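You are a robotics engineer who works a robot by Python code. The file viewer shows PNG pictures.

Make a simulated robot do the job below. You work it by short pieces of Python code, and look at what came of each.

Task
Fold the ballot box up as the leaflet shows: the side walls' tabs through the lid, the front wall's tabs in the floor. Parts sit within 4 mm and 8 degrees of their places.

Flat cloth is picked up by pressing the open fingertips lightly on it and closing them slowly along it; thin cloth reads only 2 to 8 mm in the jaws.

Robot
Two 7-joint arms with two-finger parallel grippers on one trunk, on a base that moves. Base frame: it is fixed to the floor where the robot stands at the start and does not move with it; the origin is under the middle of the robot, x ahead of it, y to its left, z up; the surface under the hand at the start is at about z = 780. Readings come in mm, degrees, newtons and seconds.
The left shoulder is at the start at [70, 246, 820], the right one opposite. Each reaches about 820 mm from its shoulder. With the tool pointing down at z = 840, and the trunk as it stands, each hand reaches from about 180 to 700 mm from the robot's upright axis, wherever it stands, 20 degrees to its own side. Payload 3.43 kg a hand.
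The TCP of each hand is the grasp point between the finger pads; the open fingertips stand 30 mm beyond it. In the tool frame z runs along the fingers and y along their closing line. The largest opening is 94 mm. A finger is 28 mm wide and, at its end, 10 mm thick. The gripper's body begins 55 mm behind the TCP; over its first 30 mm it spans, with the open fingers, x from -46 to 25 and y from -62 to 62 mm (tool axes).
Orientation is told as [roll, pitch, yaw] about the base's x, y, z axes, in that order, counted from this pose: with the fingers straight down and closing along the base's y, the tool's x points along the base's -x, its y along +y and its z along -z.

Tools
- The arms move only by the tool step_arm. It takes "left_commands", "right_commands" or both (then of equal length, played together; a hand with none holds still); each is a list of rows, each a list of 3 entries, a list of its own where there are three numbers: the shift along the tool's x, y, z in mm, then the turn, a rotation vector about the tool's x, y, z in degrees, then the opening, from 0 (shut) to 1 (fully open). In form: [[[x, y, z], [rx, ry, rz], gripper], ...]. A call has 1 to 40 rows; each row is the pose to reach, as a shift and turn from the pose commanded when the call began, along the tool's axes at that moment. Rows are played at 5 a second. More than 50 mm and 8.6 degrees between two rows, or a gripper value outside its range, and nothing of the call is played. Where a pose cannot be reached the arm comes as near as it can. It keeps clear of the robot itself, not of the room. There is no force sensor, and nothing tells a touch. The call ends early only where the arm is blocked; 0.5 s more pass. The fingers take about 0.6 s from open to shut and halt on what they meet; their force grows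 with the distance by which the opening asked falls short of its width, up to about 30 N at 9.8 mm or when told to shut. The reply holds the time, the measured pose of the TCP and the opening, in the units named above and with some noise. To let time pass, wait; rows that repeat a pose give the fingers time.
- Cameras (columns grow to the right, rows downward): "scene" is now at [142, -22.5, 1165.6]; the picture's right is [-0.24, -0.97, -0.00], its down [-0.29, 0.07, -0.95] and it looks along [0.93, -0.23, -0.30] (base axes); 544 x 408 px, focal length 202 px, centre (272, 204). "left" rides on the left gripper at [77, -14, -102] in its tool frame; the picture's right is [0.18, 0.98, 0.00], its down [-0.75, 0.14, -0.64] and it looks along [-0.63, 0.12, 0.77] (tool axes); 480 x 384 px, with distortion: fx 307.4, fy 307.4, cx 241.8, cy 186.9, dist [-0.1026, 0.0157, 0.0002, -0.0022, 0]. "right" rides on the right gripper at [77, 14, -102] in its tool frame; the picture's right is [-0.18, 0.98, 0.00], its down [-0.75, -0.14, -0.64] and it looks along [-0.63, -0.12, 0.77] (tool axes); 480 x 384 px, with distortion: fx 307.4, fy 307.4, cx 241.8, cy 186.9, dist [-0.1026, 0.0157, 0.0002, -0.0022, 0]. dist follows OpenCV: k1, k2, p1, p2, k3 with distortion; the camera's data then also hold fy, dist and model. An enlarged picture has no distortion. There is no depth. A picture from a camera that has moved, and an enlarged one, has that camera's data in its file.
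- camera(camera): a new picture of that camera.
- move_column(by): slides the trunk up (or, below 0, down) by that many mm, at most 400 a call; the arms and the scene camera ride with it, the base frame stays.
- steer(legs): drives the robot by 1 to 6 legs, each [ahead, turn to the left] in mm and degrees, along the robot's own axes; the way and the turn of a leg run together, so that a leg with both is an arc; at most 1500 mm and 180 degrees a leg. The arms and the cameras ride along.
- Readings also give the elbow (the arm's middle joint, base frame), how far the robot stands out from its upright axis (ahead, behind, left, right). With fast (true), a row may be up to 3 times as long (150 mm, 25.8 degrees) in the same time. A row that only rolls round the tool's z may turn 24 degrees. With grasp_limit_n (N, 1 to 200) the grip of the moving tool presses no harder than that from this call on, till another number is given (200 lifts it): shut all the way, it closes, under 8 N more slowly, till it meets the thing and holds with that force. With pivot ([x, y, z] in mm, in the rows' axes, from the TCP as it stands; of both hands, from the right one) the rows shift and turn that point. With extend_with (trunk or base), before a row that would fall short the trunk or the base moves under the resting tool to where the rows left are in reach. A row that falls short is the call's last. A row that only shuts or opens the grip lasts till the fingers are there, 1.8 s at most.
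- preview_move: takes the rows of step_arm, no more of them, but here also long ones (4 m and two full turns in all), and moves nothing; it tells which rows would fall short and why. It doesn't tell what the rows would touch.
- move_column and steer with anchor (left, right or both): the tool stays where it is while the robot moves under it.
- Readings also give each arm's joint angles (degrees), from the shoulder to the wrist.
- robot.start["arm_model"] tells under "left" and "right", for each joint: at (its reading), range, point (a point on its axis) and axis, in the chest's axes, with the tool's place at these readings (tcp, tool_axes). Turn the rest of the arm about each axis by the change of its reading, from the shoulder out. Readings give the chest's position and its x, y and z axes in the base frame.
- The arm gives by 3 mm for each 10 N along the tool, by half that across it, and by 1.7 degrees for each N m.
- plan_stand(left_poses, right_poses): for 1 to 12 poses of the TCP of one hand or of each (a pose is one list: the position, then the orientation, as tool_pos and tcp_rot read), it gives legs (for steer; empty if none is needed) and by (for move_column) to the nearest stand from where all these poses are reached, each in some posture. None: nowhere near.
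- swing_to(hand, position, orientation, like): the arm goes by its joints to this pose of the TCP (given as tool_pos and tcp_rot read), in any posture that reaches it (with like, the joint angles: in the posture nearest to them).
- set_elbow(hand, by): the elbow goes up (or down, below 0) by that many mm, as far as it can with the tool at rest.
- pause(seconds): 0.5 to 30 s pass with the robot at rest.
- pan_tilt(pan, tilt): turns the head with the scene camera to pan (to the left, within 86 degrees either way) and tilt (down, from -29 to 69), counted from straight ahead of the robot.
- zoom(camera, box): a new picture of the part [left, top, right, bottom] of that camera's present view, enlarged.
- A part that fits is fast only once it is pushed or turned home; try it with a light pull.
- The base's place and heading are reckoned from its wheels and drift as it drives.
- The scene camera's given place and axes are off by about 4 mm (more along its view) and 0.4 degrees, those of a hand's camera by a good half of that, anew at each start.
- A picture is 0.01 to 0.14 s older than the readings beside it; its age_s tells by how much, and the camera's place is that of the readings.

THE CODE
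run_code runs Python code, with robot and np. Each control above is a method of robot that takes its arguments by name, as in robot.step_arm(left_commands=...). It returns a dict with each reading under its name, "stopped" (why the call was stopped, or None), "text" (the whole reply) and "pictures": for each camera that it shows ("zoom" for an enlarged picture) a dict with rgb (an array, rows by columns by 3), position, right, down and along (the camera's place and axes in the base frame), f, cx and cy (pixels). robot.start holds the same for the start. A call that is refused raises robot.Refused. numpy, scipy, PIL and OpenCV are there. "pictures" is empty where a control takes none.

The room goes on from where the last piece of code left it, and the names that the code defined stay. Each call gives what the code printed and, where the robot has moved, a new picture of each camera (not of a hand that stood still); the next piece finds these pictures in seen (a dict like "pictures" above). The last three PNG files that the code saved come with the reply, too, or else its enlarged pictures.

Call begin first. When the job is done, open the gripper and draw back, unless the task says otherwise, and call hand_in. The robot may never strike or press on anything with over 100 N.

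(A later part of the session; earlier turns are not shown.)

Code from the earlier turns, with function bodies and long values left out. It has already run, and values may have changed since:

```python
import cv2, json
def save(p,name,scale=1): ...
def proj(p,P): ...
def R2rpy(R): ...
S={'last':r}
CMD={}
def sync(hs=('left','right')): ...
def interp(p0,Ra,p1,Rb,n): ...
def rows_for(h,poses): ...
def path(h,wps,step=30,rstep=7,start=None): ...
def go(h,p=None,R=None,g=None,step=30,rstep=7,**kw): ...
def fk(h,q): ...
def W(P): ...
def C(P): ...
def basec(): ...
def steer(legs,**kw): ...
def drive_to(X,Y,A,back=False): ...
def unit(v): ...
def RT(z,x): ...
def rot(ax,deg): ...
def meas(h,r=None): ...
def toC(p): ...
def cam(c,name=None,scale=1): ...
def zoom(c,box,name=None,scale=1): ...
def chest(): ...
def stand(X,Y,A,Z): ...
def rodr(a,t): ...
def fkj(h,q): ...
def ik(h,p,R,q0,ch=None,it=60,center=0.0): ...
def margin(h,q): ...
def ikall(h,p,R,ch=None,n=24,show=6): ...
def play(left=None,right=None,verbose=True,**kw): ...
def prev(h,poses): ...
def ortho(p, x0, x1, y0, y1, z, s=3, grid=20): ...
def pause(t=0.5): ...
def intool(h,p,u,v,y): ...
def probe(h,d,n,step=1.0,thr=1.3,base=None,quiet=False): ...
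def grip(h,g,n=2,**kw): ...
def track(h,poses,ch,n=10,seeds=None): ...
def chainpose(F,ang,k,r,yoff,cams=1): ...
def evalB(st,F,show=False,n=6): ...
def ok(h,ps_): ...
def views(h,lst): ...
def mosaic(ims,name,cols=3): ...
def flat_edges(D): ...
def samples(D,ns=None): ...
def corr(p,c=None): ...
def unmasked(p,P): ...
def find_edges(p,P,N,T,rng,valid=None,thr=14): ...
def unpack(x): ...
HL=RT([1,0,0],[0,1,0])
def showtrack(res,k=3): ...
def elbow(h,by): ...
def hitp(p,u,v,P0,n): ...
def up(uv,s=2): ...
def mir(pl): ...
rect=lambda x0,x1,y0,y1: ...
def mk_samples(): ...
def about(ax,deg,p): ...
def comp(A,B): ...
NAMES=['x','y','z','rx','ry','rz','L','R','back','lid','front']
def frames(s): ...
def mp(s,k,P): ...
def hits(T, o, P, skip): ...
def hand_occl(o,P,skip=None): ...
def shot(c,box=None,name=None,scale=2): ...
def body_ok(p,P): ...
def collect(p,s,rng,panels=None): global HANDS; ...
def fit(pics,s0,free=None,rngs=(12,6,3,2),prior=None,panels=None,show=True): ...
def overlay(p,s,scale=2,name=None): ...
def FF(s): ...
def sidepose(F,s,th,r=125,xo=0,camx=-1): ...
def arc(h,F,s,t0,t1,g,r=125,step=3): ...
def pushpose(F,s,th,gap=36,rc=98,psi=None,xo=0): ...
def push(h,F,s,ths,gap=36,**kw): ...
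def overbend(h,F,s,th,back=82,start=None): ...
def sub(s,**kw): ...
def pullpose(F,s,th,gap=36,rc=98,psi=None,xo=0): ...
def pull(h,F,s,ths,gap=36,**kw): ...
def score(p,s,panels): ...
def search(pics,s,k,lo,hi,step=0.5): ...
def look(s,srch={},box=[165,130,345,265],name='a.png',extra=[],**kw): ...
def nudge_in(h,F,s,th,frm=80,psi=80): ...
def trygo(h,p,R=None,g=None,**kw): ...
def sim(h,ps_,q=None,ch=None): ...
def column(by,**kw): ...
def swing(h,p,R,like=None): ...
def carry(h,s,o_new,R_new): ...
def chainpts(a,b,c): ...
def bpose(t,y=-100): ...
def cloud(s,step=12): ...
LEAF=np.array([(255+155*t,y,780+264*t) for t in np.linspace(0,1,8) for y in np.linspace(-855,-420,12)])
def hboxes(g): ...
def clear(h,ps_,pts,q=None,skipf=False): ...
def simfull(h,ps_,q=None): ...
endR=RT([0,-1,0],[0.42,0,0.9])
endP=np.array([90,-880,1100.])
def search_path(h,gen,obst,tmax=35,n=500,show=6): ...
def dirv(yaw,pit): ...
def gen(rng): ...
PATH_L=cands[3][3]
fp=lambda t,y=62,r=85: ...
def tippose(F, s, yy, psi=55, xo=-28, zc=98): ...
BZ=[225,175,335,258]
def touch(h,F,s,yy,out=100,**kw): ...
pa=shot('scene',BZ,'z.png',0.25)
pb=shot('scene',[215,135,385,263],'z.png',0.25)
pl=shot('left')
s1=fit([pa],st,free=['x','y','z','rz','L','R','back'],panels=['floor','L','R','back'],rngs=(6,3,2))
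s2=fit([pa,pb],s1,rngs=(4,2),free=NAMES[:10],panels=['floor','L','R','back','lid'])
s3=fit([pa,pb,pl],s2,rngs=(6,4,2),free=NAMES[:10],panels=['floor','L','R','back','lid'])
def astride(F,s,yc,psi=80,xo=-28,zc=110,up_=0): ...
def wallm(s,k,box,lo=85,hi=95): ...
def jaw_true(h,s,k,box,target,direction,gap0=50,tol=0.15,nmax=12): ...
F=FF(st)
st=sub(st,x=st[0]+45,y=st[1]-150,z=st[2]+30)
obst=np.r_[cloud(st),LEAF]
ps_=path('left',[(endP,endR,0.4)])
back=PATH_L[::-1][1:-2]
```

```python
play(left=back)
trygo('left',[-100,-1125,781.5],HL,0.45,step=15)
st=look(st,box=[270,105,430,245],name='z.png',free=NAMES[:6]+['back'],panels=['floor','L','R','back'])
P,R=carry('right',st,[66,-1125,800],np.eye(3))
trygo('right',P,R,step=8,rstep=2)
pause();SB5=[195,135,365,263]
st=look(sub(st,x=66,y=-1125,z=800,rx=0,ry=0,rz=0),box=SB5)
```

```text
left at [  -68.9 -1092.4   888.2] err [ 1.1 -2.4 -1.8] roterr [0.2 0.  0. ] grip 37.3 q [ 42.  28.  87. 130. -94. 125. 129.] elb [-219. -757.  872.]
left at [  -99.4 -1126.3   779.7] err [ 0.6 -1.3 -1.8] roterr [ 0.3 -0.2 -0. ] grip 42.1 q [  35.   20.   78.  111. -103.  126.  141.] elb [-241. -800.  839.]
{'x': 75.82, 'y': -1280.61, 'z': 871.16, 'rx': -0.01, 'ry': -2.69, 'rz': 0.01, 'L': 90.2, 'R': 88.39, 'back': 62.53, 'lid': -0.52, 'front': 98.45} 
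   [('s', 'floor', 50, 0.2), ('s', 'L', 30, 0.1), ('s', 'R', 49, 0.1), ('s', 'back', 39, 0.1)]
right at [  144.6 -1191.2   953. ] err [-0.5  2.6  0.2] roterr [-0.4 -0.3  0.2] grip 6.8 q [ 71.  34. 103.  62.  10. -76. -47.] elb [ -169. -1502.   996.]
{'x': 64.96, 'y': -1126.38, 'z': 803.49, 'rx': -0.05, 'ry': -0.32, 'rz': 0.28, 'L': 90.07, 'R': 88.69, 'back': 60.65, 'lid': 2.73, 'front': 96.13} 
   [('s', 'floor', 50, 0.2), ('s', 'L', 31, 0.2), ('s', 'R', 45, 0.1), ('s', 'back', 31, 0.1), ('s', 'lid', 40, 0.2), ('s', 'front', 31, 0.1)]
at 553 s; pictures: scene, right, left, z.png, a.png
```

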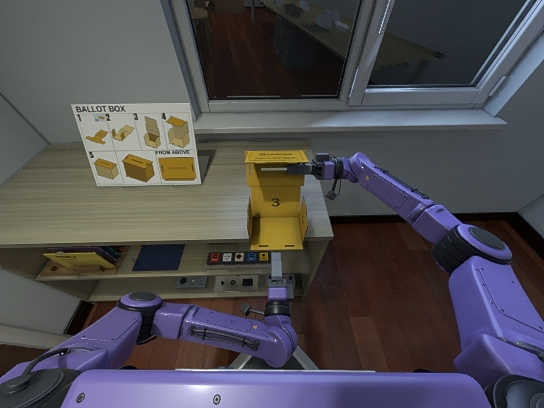

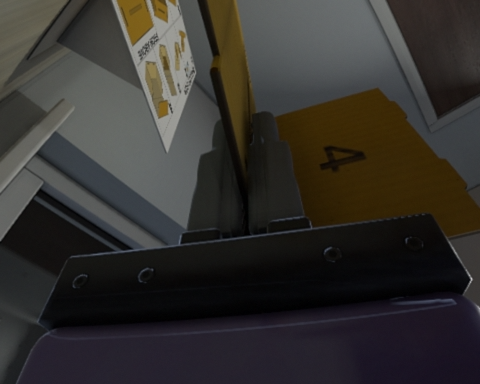

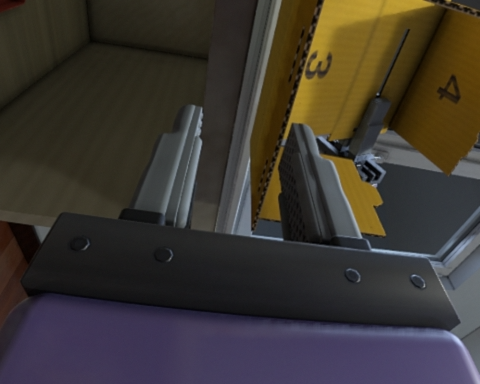

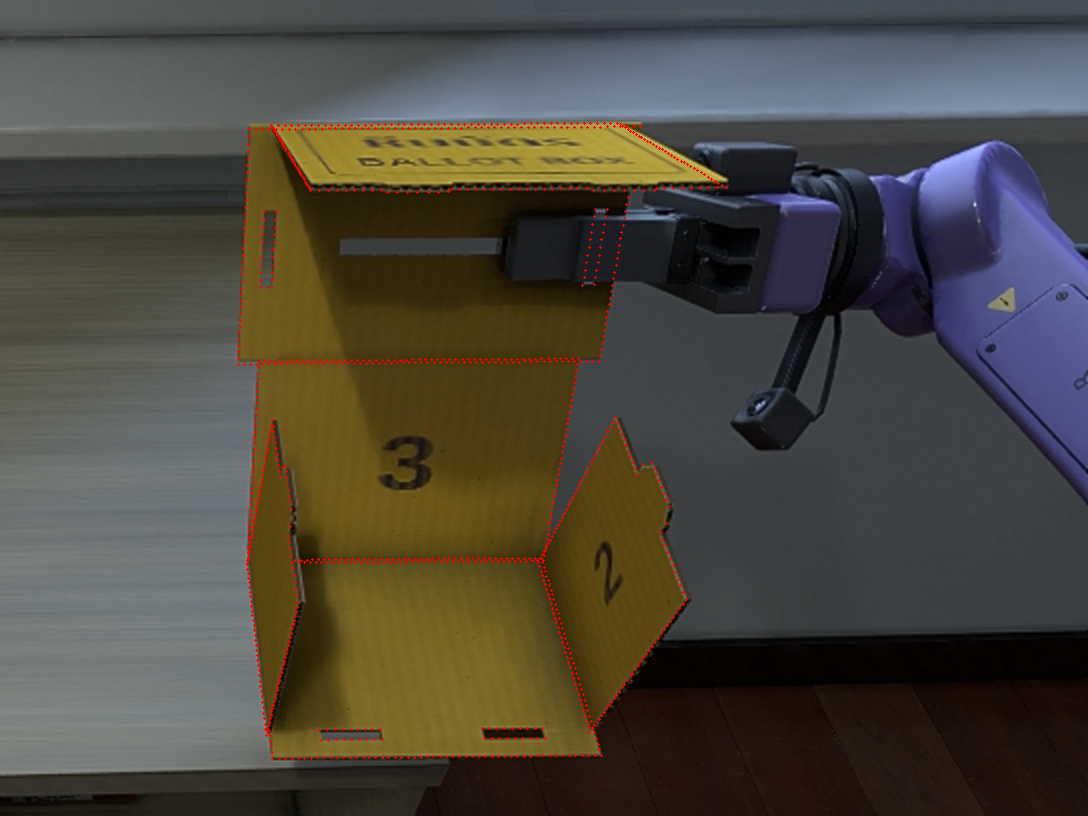

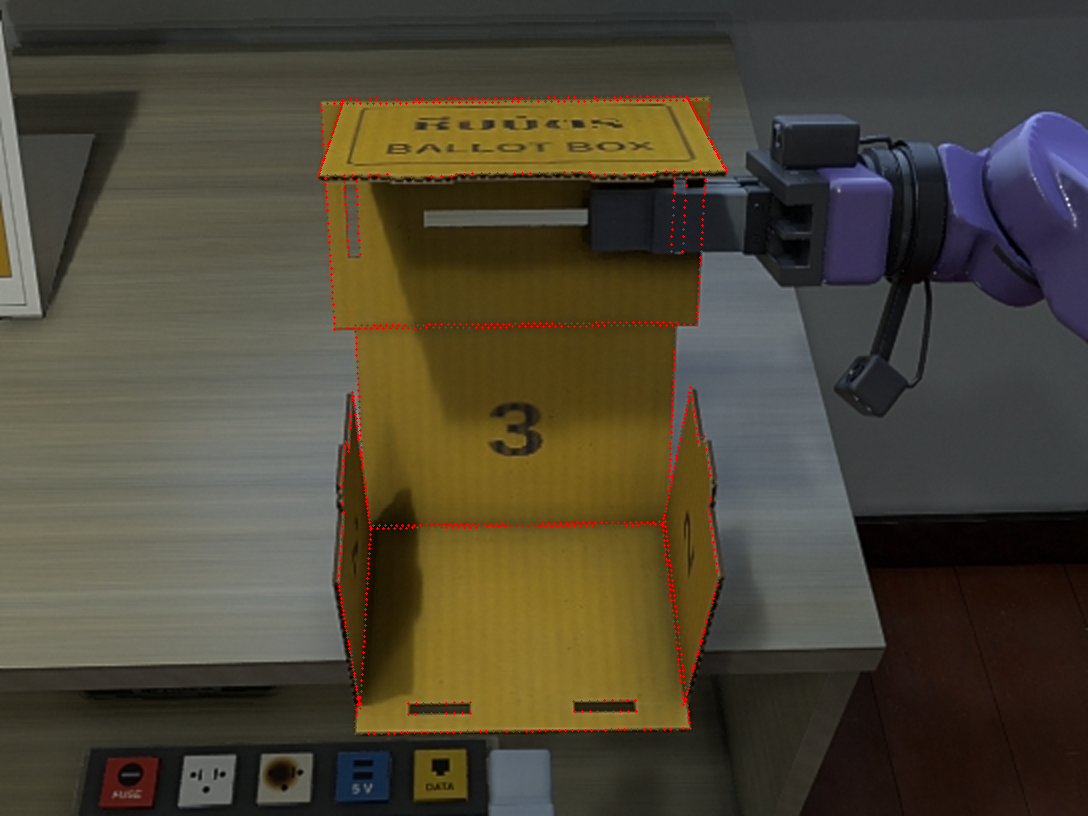

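```python
trygo('left',[-100,-1126,804],HL,0.4,step=12)
trygo('left',[-39,-1126,804],step=10)
grip('left',0.15);grip('left',0,n=3)
grip('right',0.2);grip('right',0.4)
trygo('right',CMD['right'][0]+[0,-90,0],step=12)
trygo('left',[-39,-1126,782],step=4)
pause();st=look(sub(st,z=781),box=SB5)
F=FF(st);obst=np.r_[cloud(st),LEAF]
ps_=path('right',[([20,-1370,980],RT([0,0.95,-0.3],[-1,0,0]),0.53),(astride(F,-1,64,up_=45)[0]+[0,-70,30],astride(F,-1,64)[1],50/94),(*astride(F,-1,70,up_=45),50/94)],step=20)
print(sim('right',ps_),clear('right',ps_,obst),ok('right',ps_))
```

```text
left at [  -98.  -1126.3   803.4] err [ 2.  -0.3 -0.6] roterr [0.4 0.  0. ] grip 37.5 q [  36.   20.   79.  114. -103.  126.  138.] elb [-239. -796.  841.]
left at [  -39.7 -1125.3   803.3] err [-0.7  0.7 -0.7] roterr [ 0.4 -0.1 -0. ] grip 37.5 q [ 44.  20.  80. 109. -90. 120. 146.] elb [-207. -797.  866.]
left at [  -39.5 -1125.3   803.2] err [-0.5  0.7 -0.8] roterr [ 0.4 -0.1 -0. ] grip 14.1 q [ 44.  20.  80. 109. -90. 120. 146.] elb [-207. -797.  866.]
left at [  -39.3 -1125.4   803.1] err [-0.3  0.6 -0.9] roterr [ 0.1 -0.1 -0. ] grip 6.9 q [ 44.  20.  80. 109. -90. 120. 146.] elb [-207. -797.  866.]
right at [  144.2 -1191.    952.9] err [-0.8  2.8  0.1] roterr [-0.3  0.2  0.1] grip 18.7 q [ 71.  34. 102.  62.  10. -76. -46.] elb [ -166. -1506.   996.]
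right at [  144.5 -1191.1   952.7] err [-0.5  2.7 -0.1] roterr [-0.3 -0.2  0.2] grip 38.0 q [ 71.  34. 103.  62.  10. -76. -47.] elb [ -166. -1502.   992.]
right at [  143.6 -1282.1   954.2] err [-1.4  1.7  1.4] roterr [-0.3 -0.2  0.2] grip 38.0 q [ 71.  41. 105.  58.  15. -90. -42.] elb [ -184. -1532.   998.]
left at [  -38.6 -1127.5   782. ] err [ 0.4 -1.5  0. ] roterr [ 0.1 -0.2 -0. ] grip 6.9 q [ 43.  19.  79. 106. -90. 119. 149.] elb [-209. -801.  860.]
{'x': 66.04, 'y': -1127.78, 'z': 781.49, 'rx': 0.05, 'ry': 0.04, 'rz': 0.35, 'L': 89.89, 'R': 88.69, 'back': 60.96, 'lid': 2.06, 'front': 96.6} 
   [('s', 'floor', 44, 0.2), ('s', 'L', 32, 0.2), ('s', 'R', 45, 0.2), ('s', 'back', 31, 0.1), ('s', 'lid', 56, 0.2), ('s', 'front', 30, 0.1)]
('m34 e0.000 jump8', array([110.,  40.,  79., 108., -43., -93.,  92.]), array([ -182., -1526.,  1147.])) ('obj', (16, 22, 0), 'counter', (99, 0, 4)) (True, 'every row is in reach')
at 564 s; pictures: scene, right, left, a.png
```

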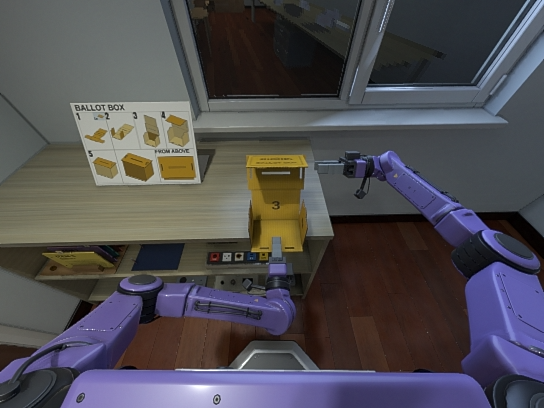

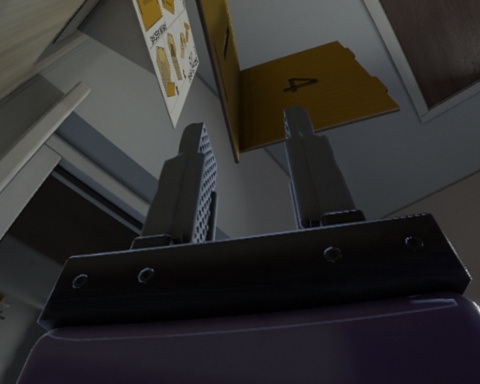

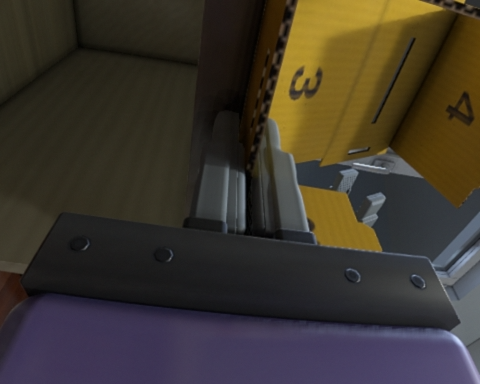

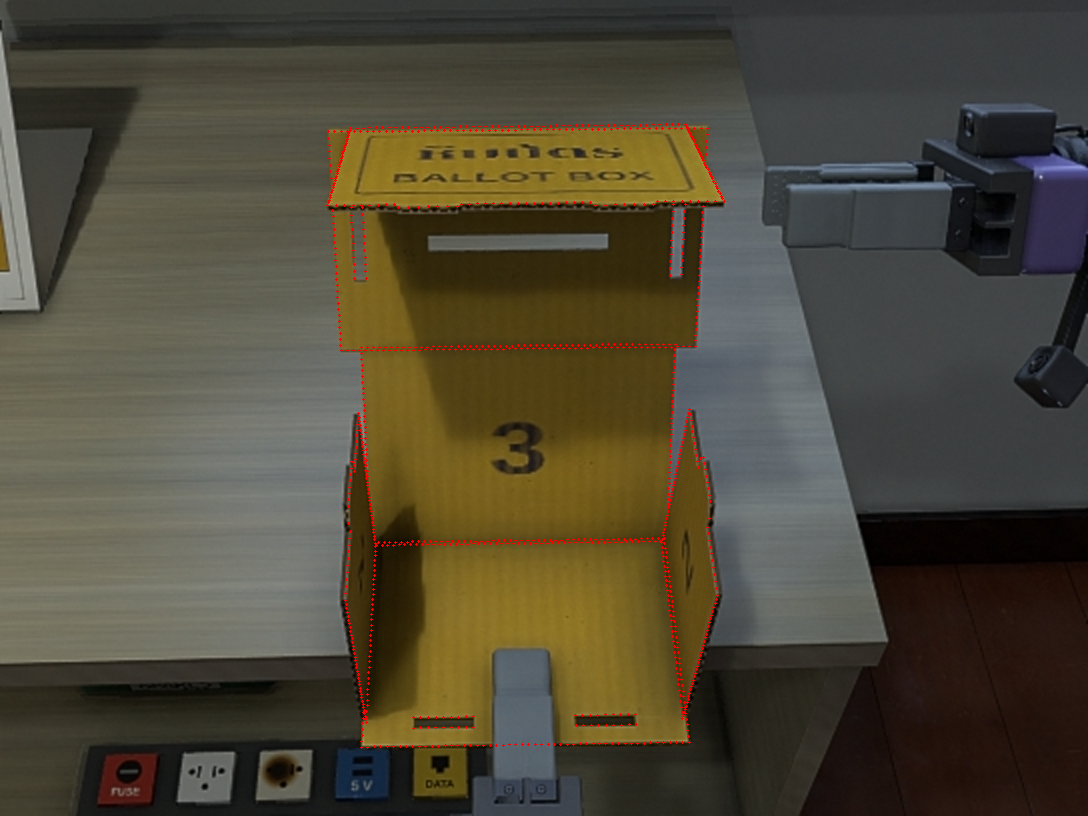

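```python
play(right=ps_)
trygo('right',*astride(F,-1,70),step=8)
trygo('right',*astride(F,-1,66),step=3);pause()
BZ=[228,175,328,250]
st=look(st,box=BZ,name=None,free=['x','y','z','rz','L','R'],panels=['floor','L','R','back'])
st=jaw_true('right',st,'R',BZ,90.1,1)
overlay(S['pic'],st,name='a.png');
```

```text
right at [  -18.  -1198.6   949.7] err [-2.1  2.3 -0.6] roterr [-0.4 -0.  -0.3] grip 49.7 q [110.  39.  78. 108. -43. -93.  93.] elb [ -181. -1524.  1149.]
right at [  -18.7 -1199.    906.2] err [-2.8  1.8  0.9] roterr [-0.3 -0.1 -0.2] grip 49.7 q [105.  40.  77. 109. -50. -88.  92.] elb [ -177. -1524.  1126.]
right at [  -17.2 -1194.6   905.5] err [-1.3  2.3  0.2] roterr [-0.3 -0.  -0.3] grip 49.7 q [105.  39.  77. 109. -50. -88.  92.] elb [ -172. -1522.  1128.]
{'x': 65.74, 'y': -1127.51, 'z': 779.74, 'rx': 0.15, 'ry': 0.61, 'rz': 0.43, 'L': 89.95, 'R': 88.73, 'back': 60.96, 'lid': 2.06, 'front': 96.6} 
   [('s', 'floor', 13, 0.1), ('s', 'L', 32, 0.2), ('s', 'R', 16, 0.1), ('s', 'back', 13, 0.2)]
  gap 50.0 (49.7) [89.87, 88.7]
  gap 45.7 (45.8) [89.95, 88.72]
  gap 41.5 (42.0) [89.92, 89.26]
  gap 38.9 (38.9) [89.92, 90.21]
final [89.92, 90.24]
at 576 s; pictures: scene, right, z.png, a.png
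```

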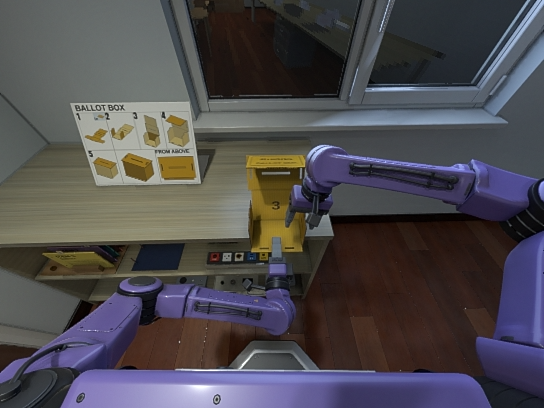

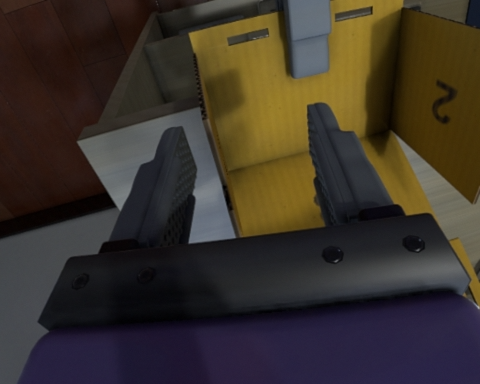

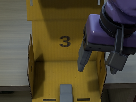

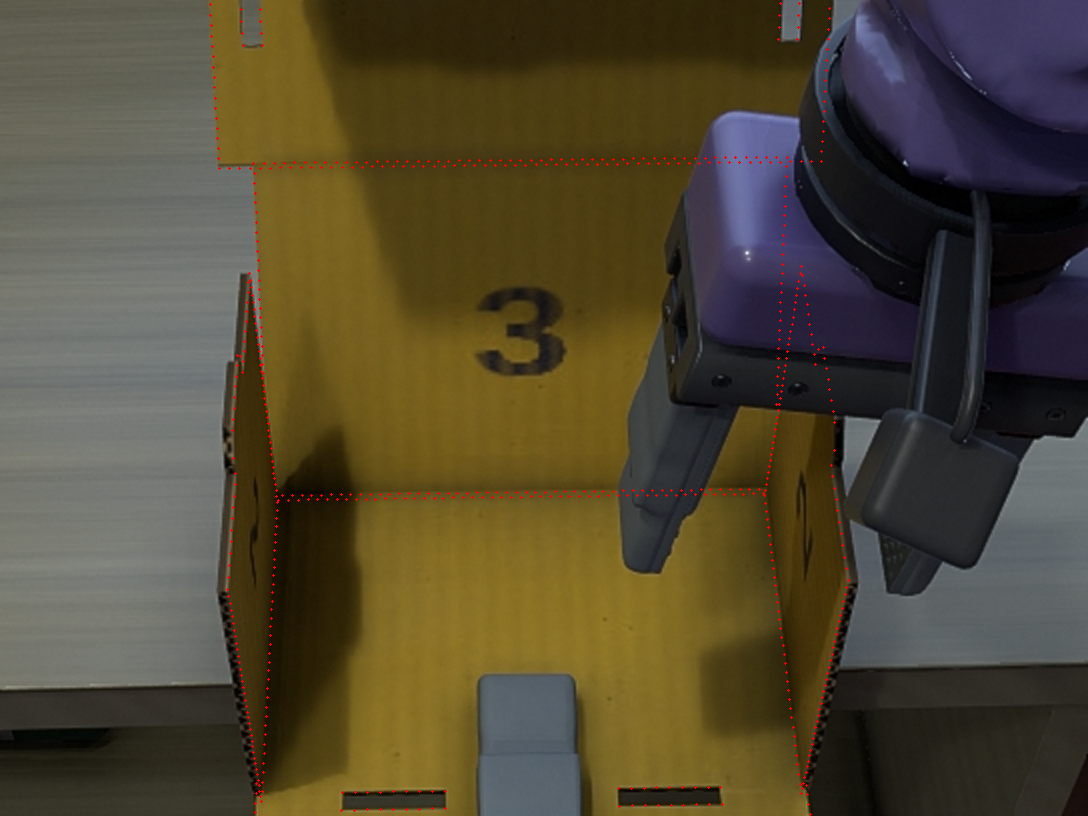

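```python
trygo('right',*astride(F,-1,74),60/94,step=4)
trygo('right',*astride(F,-1,74,up_=45),step=10)
trygo('right',astride(F,-1,64,up_=45)[0]+[0,-90,30],step=20)
pause();st=look(sub(st,ry=0.1,z=781),box=SB5);F=FF(st)
def lidpose(F,b,l,r=72,yt=-15,al=27,off=0):
    o,R=F;P,U=chainpts(b,l,0);u=U[1];n=np.array([u[2],0,-u[0]]);Y=np.array([0,1.,0]);a=np.radians(al)
    z=np.cos(a)*Y-np.sin(a)*n;m=-(np.cos(a)*n+np.sin(a)*Y)
    c=P[1]+r*u+(1.5+off)*n+yt*Y
    return o+R@(c-30*z-9.0*m),R@RT(z,u)
obst=np.r_[cloud(st),LEAF]
P,R=lidpose(F,st[8],st[9],off=15)
ps_=path('right',[([60,-1360,1000],RT([0,0.95,-0.3],[-0.3,0,1]),0),(P+[0,-130,0],R,0),(P,R,0)],step=25)
print(len(ps_),sim('right',ps_),clear('right',ps_,obst),ok('right',ps_))
close=[(*lidpose(F,b,l),0) for b,l in zip(np.linspace(61,90,7),np.linspace(2,12,7))]+[(*lidpose(F,90,l),0) for l in np.arange(18,91,6)]
print(sim('right',ps_+close))
for b,l in ((61,2),(90,12),(90,50),(90,90)): print(clear('right',[(*lidpose(F,b,l),0)],cloud(sub(st,back=b,lid=l,front=95)),q=sim('right',ps_)[1],skipf=True))
```

```text
right at [  -17.  -1203.2   905.4] err [-1.1  1.6  0.1] roterr [-0.3 -0.1 -0.2] grip 59.9 q [106.  40.  77. 110. -50. -88.  91.] elb [ -178. -1530.  1126.]
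right at [  -16.7 -1203.3   949.8] err [-0.9  1.5 -0.5] roterr [-0.3 -0.1 -0.3] grip 59.9 q [110.  40.  79. 108. -43. -93.  93.] elb [ -186. -1526.  1148.]
right at [  -18.1 -1282.3   981.2] err [-2.2  2.6  0.9] roterr [-0.2  0.1 -0.3] grip 59.9 q [ 114.   53.   79.  111.  -37. -102.   88.] elb [ -227. -1576.  1144.]
{'x': 66.18, 'y': -1127.45, 'z': 781.64, 'rx': 0.11, 'ry': -0.25, 'rz': 0.41, 'L': 89.8, 'R': 90.26, 'back': 60.83, 'lid': 1.81, 'front': 96.94} 
   [('s', 'floor', 44, 0.2), ('s', 'L', 32, 0.2), ('s', 'R', 40, 0.2), ('s', 'back', 30, 0.1), ('s', 'lid', 56, 0.2), ('s', 'front', 30, 0.1)]
28 ('m9 e0.510 jump29', array([  75.,   10.,   69.,   22.,   63., -120.,  139.]), array([ -136., -1335.,   968.])) ('obj', (9, 24, 0), 'counter', (46, 27, 3)) (False, 'right hand would fall short: row 19, 20, 21, 22, 23, 24, 25, 26, 27, 28 (row 19: the arm is stretched; short by 4.0 mm and 1.0 degrees; no clear posture reaches the last pose from here; it does with the base 100.0 mm ahead and 0.0 to the left and the trunk moved by -150.0; with extend_with the robot looks for a place from which the rows are in reach)')
('m9 e0.510 jump29', array([110.,  50.,  56., 110.,  -1., -39.,  11.]), array([ -213., -1570.,  1123.]))
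('obj', (18, 0, 2), 'counter', (53, 0, 3))
('obj', (18, 0, 2), 'counter', (136, 0, 2))
('obj', (18, 0, 2), 'counter', (123, 0, 2))
('obj', (18, 0, 2), 'counter', (106, 0, 2))
at 581 s; pictures: scene, right, a.png
```

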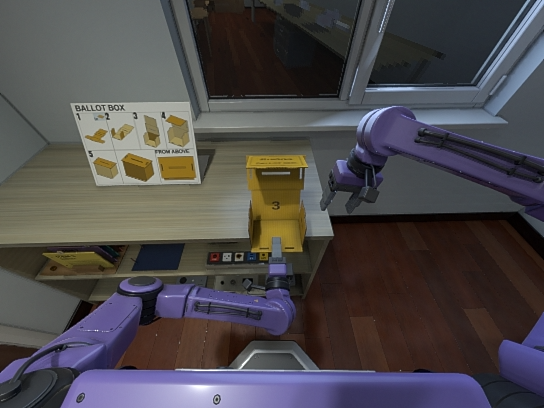

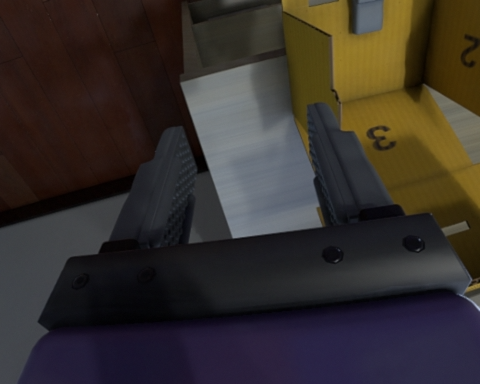

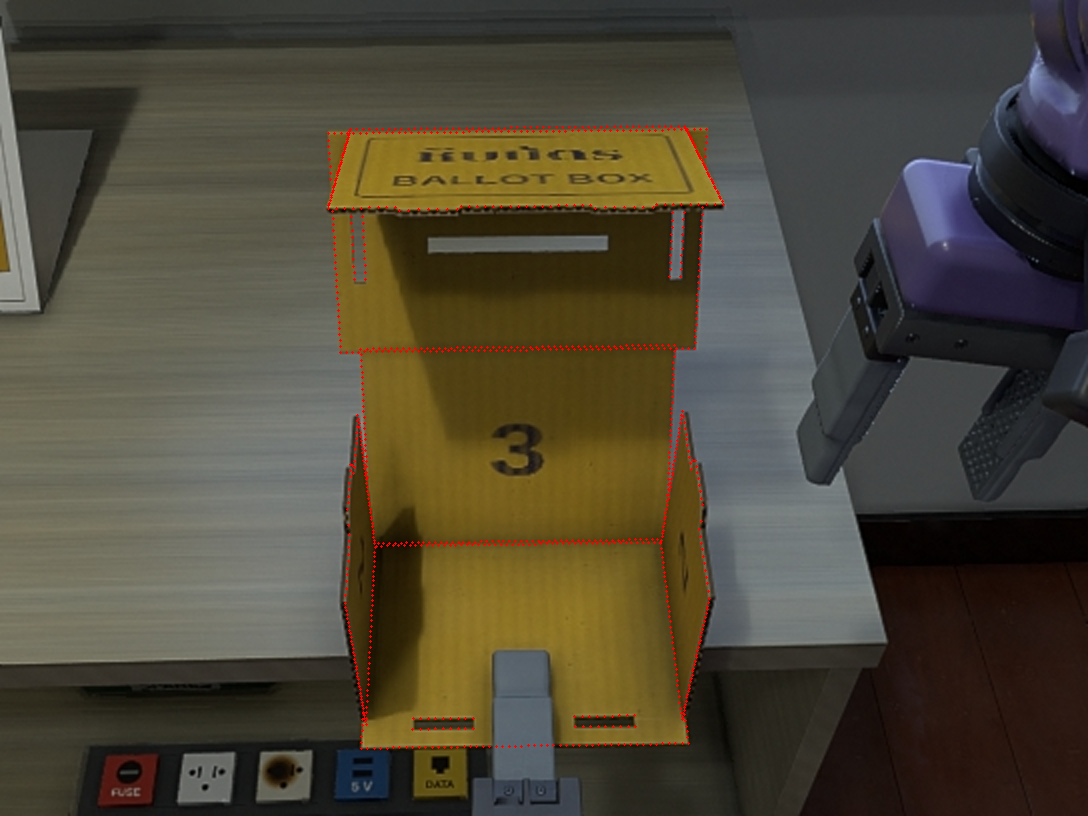

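```python
PROF=np.array([(8.5,30),(10.3,26),(10.5,12),(17,7),(17,-44)])
def lidpose(F,b,l,r=72,yt=-25,al=None,off=0):
    if al is None: al=float(np.clip((b+l-95)*0.5,0,27))
    o,R=F;P,U=chainpts(b,l,0);u=U[1];n=np.array([u[2],0,-u[0]]);Y=np.array([0,1.,0]);a=np.radians(al)
    z=np.cos(a)*Y-np.sin(a)*n;m=-(np.cos(a)*n+np.sin(a)*Y)
    depth=max(-(pm*m+pz*z)@n for pm,pz in PROF)
    tcp=P[1]+r*u+(1.5+off+depth)*n+(yt-(30*z+9*m)@Y)*Y
    return o+R@tcp,R@RT(z,u)
P,R=lidpose(F,st[8],st[9],off=15)
ps_=path('right',[([60,-1340,1000],RT([0,0.95,-0.3],[-0.3,0,1]),0),(P+[0,-100,0],R,0),(P,R,0)],step=25)
print(len(ps_),sim('right',ps_),clear('right',ps_,obst),ok('right',ps_))
close=[(*lidpose(F,b,l),0) for b,l in zip(np.linspace(61,90,7),np.linspace(2,12,7))]+[(*lidpose(F,90,l),0) for l in np.arange(18,91,6)]
print(sim('right',ps_+close))
for b,l in ((61,2),(90,12),(90,50),(90,90)): print(clear('right',[(*lidpose(F,b,l),0)],cloud(sub(st,back=b,lid=l,front=95)),q=sim('right',ps_)[1],skipf=True))
```

```text
25 ('m27 e0.000 jump14', array([ 81.,  20.,  78.,  38.,  37., -88., 126.]), array([ -132., -1438.,  1018.])) ('obj', (15, 22, 0), 'counter', (78, 24, 2)) (True, 'every row is in reach')
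('m27 e0.000 jump14', array([ 87.,  57.,  82., 110., -25., -46.,  31.]), array([ -229., -1590.,  1057.]))
('obj', (19, 0, 2), 'counter', (85, 0, 2))
('obj', (20, 0, 2), 'counter', (129, 0, 2))
('obj', (25, 0, 2), 'counter', (117, 0, 2))
('obj', (27, 0, 2), 'counter', (106, 0, 2))
at 581 s; pictures: scene
```

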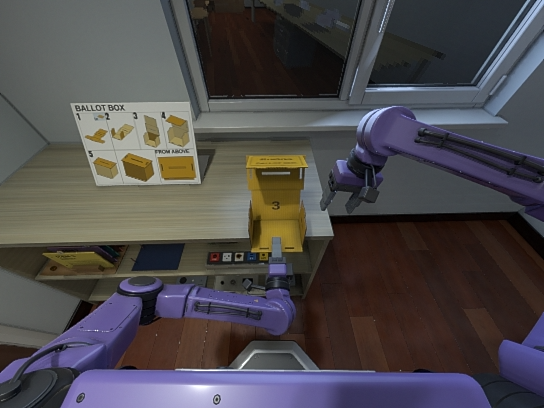

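```python
play(right=ps_)
play(right=[(*lidpose(F,st[8],st[9],off=o_),0) for o_ in (10,5,2,0)])
play(right=[(*lidpose(F,b,l),0) for b,l in zip(np.linspace(61,90,14),np.linspace(2,12,14))]);pause()
SB6=[195,125,385,268]
st=look(sub(st,back=88),{'lid':(0,25),'front':(88,104)},box=SB6,name='b.png')
play(right=[(*lidpose(F,90.5,l),0) for l in np.arange(14,45.1,2.58)]);pause()
st=look(sub(st,back=90),{'lid':(35,52),'front':(88,104)},box=SB6,name='a.png')
```

```text
right at [  181.5 -1181.8   927.9] err [-1.8  0.1 -0.4] roterr [-0.3 -0.   0.2] grip 0.0 q [ 82.  21.  76.  39.  39. -88. 125.] elb [ -131. -1439.  1020.]
right at [  168.7 -1180.4   935.1] err [-1.3  1.6  0. ] roterr [-0.3 -0.   0.1] grip 0.0 q [ 84.  26.  75.  49.  38. -82. 122.] elb [ -140. -1464.  1030.]
right at [   68.5 -1181.6   967. ] err [-0.8  0.6 -0.8] roterr [-0.4  0.1 -0.2] grip 0.0 q [ 84.  46.  82.  86.  22. -65.  81.] elb [ -192. -1553.  1045.]
{'x': 65.55, 'y': -1127.89, 'z': 780.5, 'rx': 0.23, 'ry': 0.46, 'rz': 0.11, 'L': 89.71, 'R': 89.95, 'back': 87.67, 'lid': 15.99, 'front': 91.65} 
   [('s', 'floor', 43, 0.2), ('s', 'L', 21, 0.3), ('s', 'R', 25, 0.2), ('s', 'lid', 11, 0.3), ('s', 'front', 47, 0.1)]
right at [   26.5 -1176.3   958.3] err [-1.1  1.8  0.2] roterr [ 0.   0.3 -0.2] grip 0.0 q [ 88.  47.  83.  89.   7. -73.  64.] elb [ -193. -1554.  1058.]
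{'x': 62.05, 'y': -1120.26, 'z': 779.19, 'rx': 7.87, 'ry': 3.5, 'rz': 4.45, 'L': 89.71, 'R': 92.4, 'back': 90.44, 'lid': 53.43, 'front': 97.3} 
   [('s', 'floor', 39, 0.2), ('s', 'R', 1, 0.0), ('s', 'lid', 26, 0.3), ('s', 'front', 2, 0.1)]
at 595 s; pictures: scene, right, b.png, a.png
```

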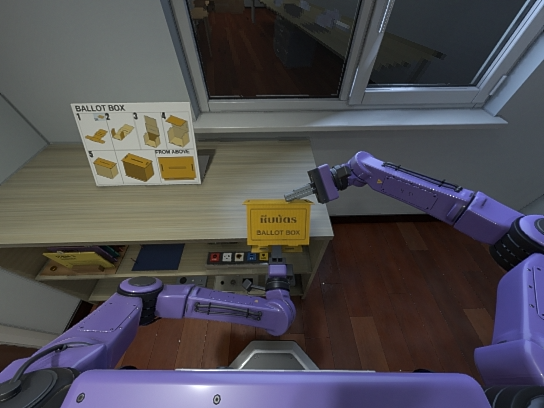

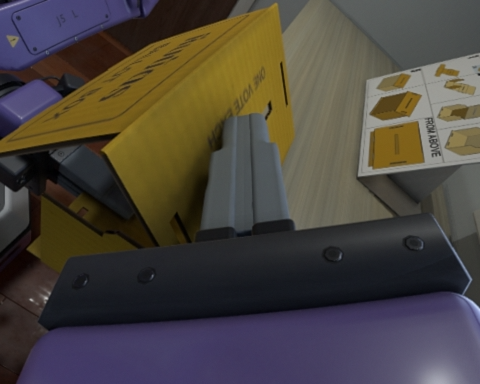

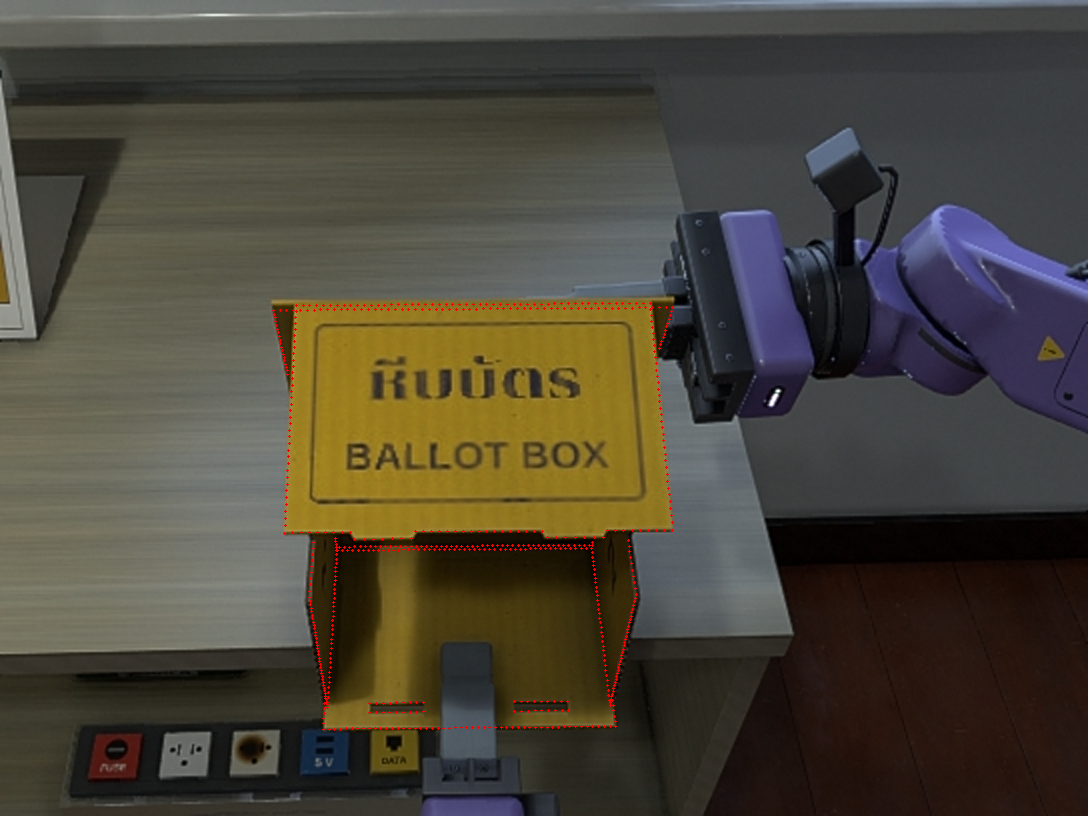

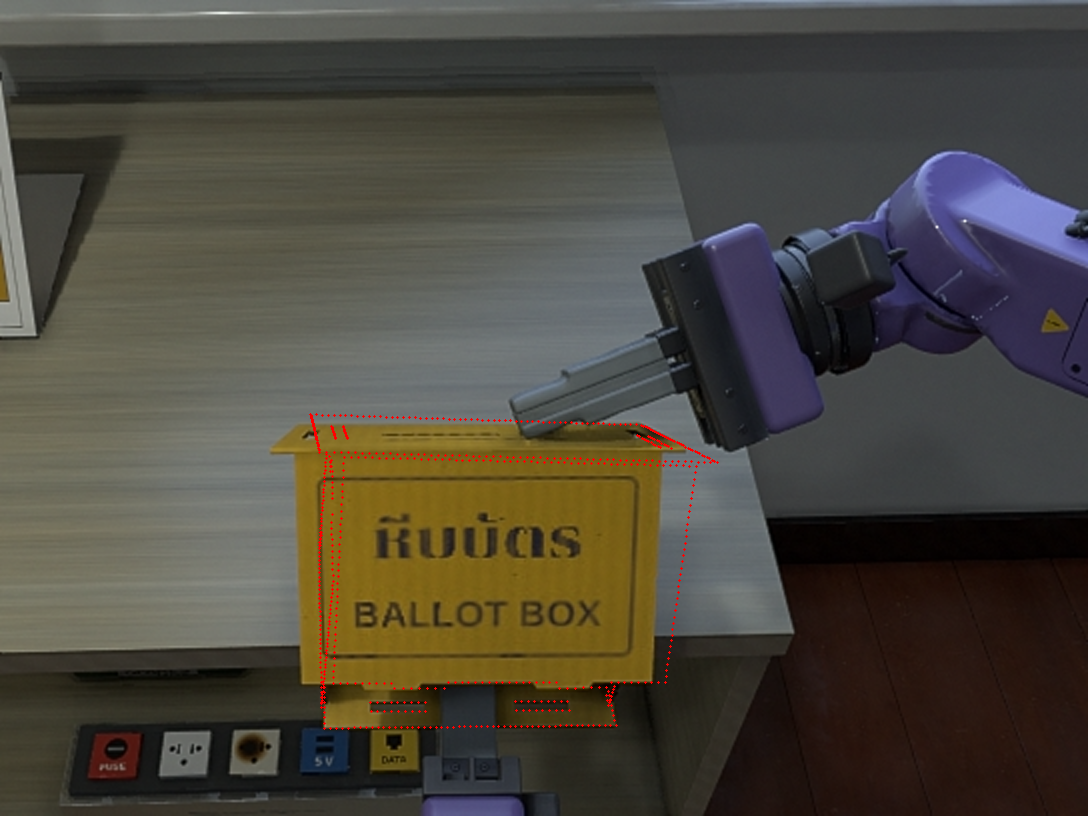

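```python
ST0=np.array([65.9,-1127.6,781.2,0.1,0,0.3,89.9,90.2,90,45,96])
TIGHT=[0.5,0.5,0.2,0.05,0.1,0.1,0.1,0.1,5,10,10]
def look2(s,srch={},box=None,name='a.png',extra=[],free=('x','y','rz','back','lid','front'),p=None):
    p=p or shot('scene',box or SB6);S['pic']=p;pics=[p]+list(extra)
    for k,(lo,hi) in srch.items(): s=search(pics,s,k,lo,hi)
    s=fit(pics,s,free=list(free),rngs=(5,3,2),prior=TIGHT)
    if name: overlay(p,s,name=name)
    else: save(p,'z.png',0.25)
    return s
st=look2(ST0,{'lid':(38,52),'front':(88,104)},name=None,p=S['pic'])
play(right=[(*lidpose(F,90.5,l),0) for l in np.arange(47,68.1,2.1)]);pause()
SB7=[228,185,338,268]
st=look2(st,{'lid':(60,74),'front':(88,104)},box=SB7,name='a.png')
pl=shot('left',None,'b.png');pr=shot('right',None,'c.png')
```

```text
{'x': 65.32, 'y': -1129.15, 'z': 781.2, 'rx': 0.1, 'ry': 0.0, 'rz': -0.08, 'L': 89.9, 'R': 90.2, 'back': 91.01, 'lid': 45.39, 'front': 95.57} 
   [('s', 'floor', 40, 0.2), ('s', 'L', 3, 0.7), ('s', 'R', 2, 1.0), ('s', 'lid', 54, 0.3), ('s', 'front', 43, 0.3)]
right at [    6.9 -1174.9   941.6] err [0.7 0.9 1. ] roterr [ 0.1  0.1 -0.1] grip 0.0 q [ 91.  51.  81. 100.  -9. -62.  49.] elb [ -206. -1568.  1069.]
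{'x': 65.21, 'y': -1128.17, 'z': 781.2, 'rx': 0.1, 'ry': 0.0, 'rz': 0.15, 'L': 89.9, 'R': 90.2, 'back': 91.25, 'lid': 68.26, 'front': 95.67} 
   [('s', 'floor', 21, 0.1), ('s', 'lid', 44, 0.2), ('s', 'front', 40, 0.2)]
at 599 s; pictures: scene, right, a.png, b.png, c.png
```

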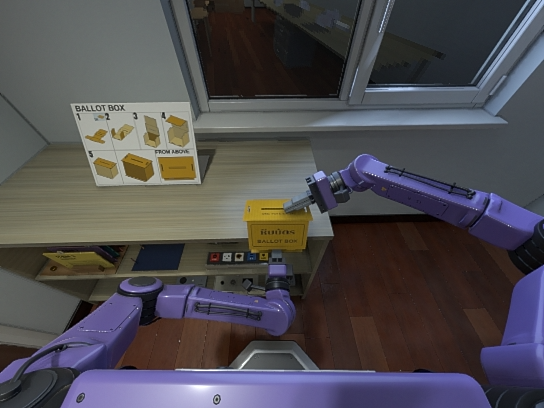

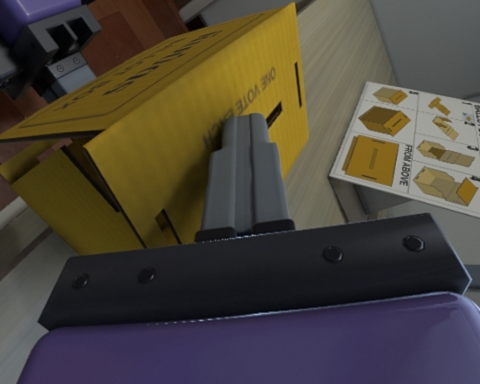

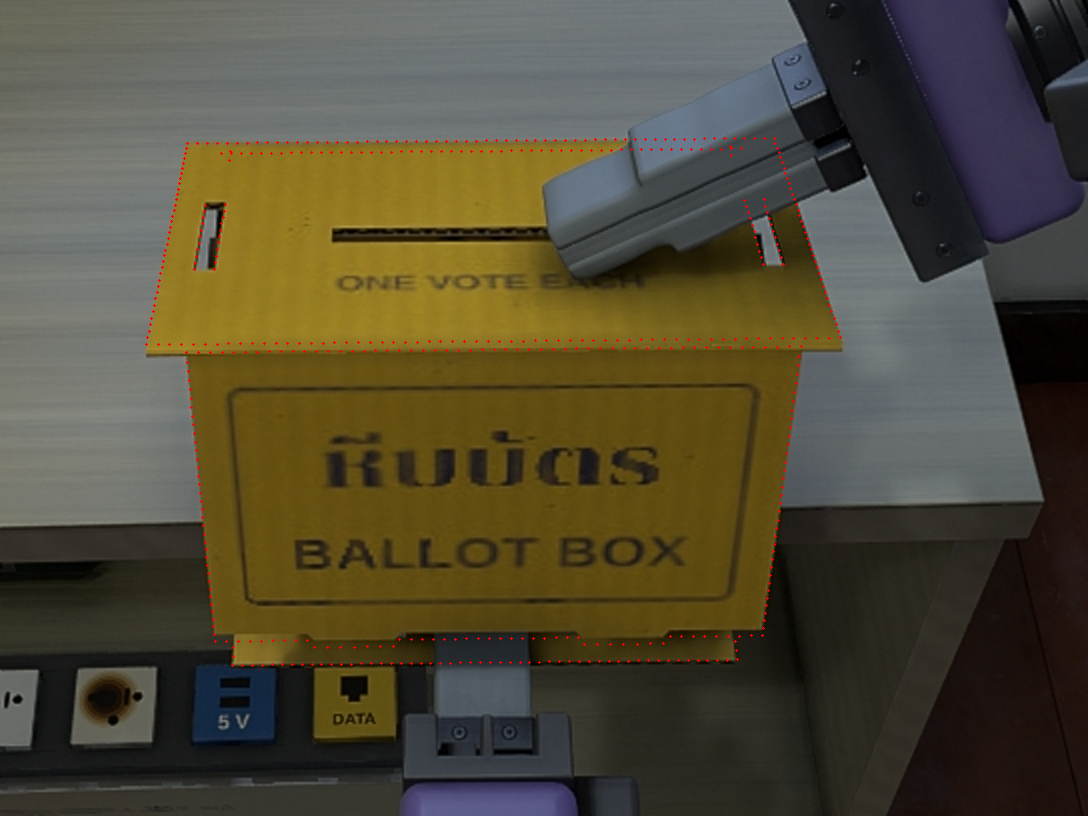

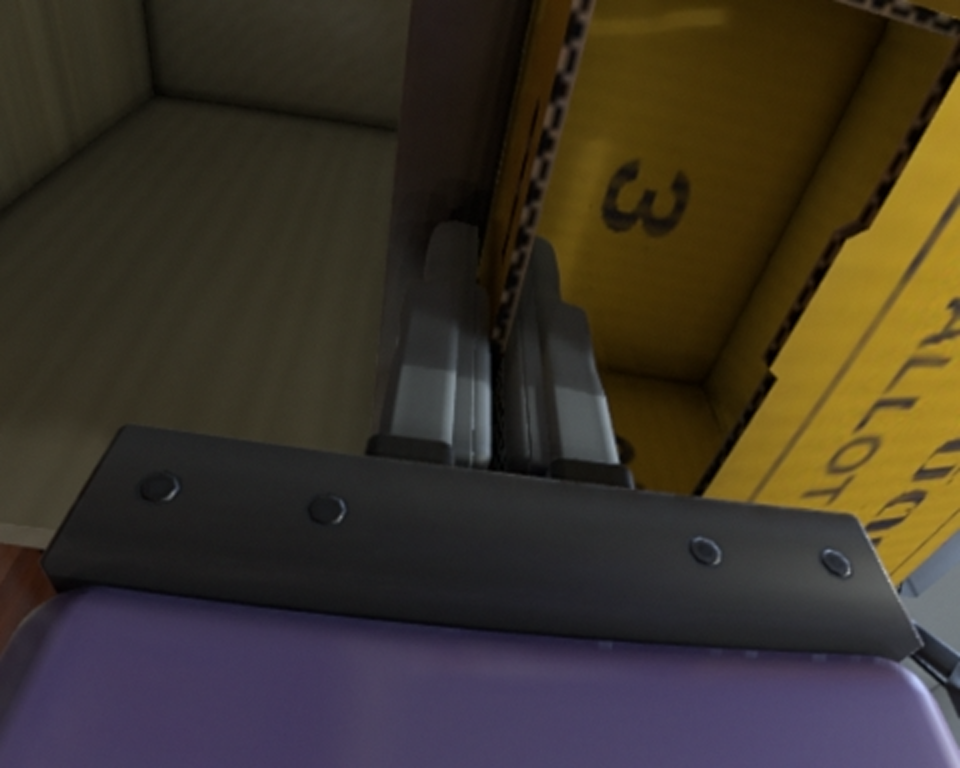

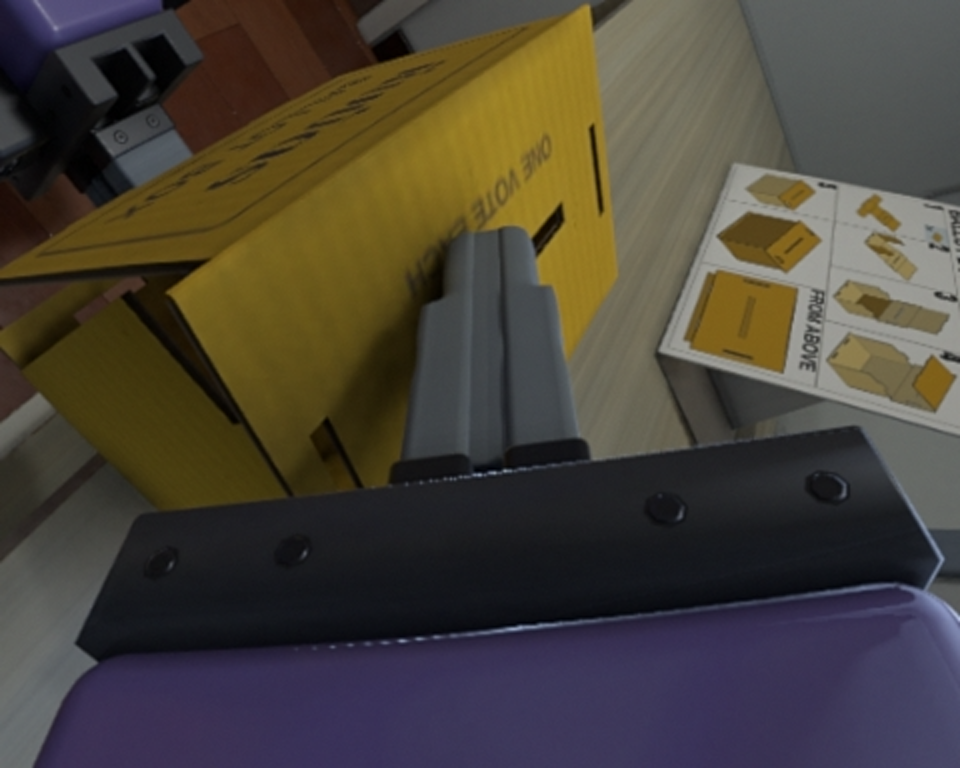

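```python
play(right=[(*lidpose(F,90.5,l),0) for l in (70,72,73.5,75,75)]);pause()
st=look2(st,{'lid':(70,80),'front':(88,104)},box=SB7,name=None)
def slots(s,name='a.png',half=22):
    p0=shot('scene');ims=[]
    for sg in (1,-1):
        c=proj(p0,mp(s,'lid',[[166,sg*79,1.5]]))[0]
        p=shot('scene',[c[0]-half,c[1]-half*.75,c[0]+half,c[1]+half*.75]);im=cv2.resize(p['rgb'],None,fx=1.4,fy=1.4,interpolation=cv2.INTER_CUBIC)
        ims.append(im)
    mosaic(ims,name,2)
slots(st,half=16);pl=shot('left',None,'b.png')
```

```text
right at [   -0.2 -1175.2   933.2] err [-1.   0.7  0.1] roterr [ 0.1  0.1 -0.3] grip 0.0 q [ 90.  53.  82. 104. -14. -56.  43.] elb [ -218. -1579.  1067.]
{'x': 65.01, 'y': -1128.56, 'z': 781.2, 'rx': 0.1, 'ry': 0.0, 'rz': 0.12, 'L': 89.9, 'R': 90.2, 'back': 91.19, 'lid': 76.15, 'front': 95.58} 
   [('s', 'floor', 22, 0.2), ('s', 'R', 1, 0.3), ('s', 'lid', 39, 0.2), ('s', 'front', 40, 0.3)]
at 601 s; pictures: scene, right, z.png, a.png, b.png
```

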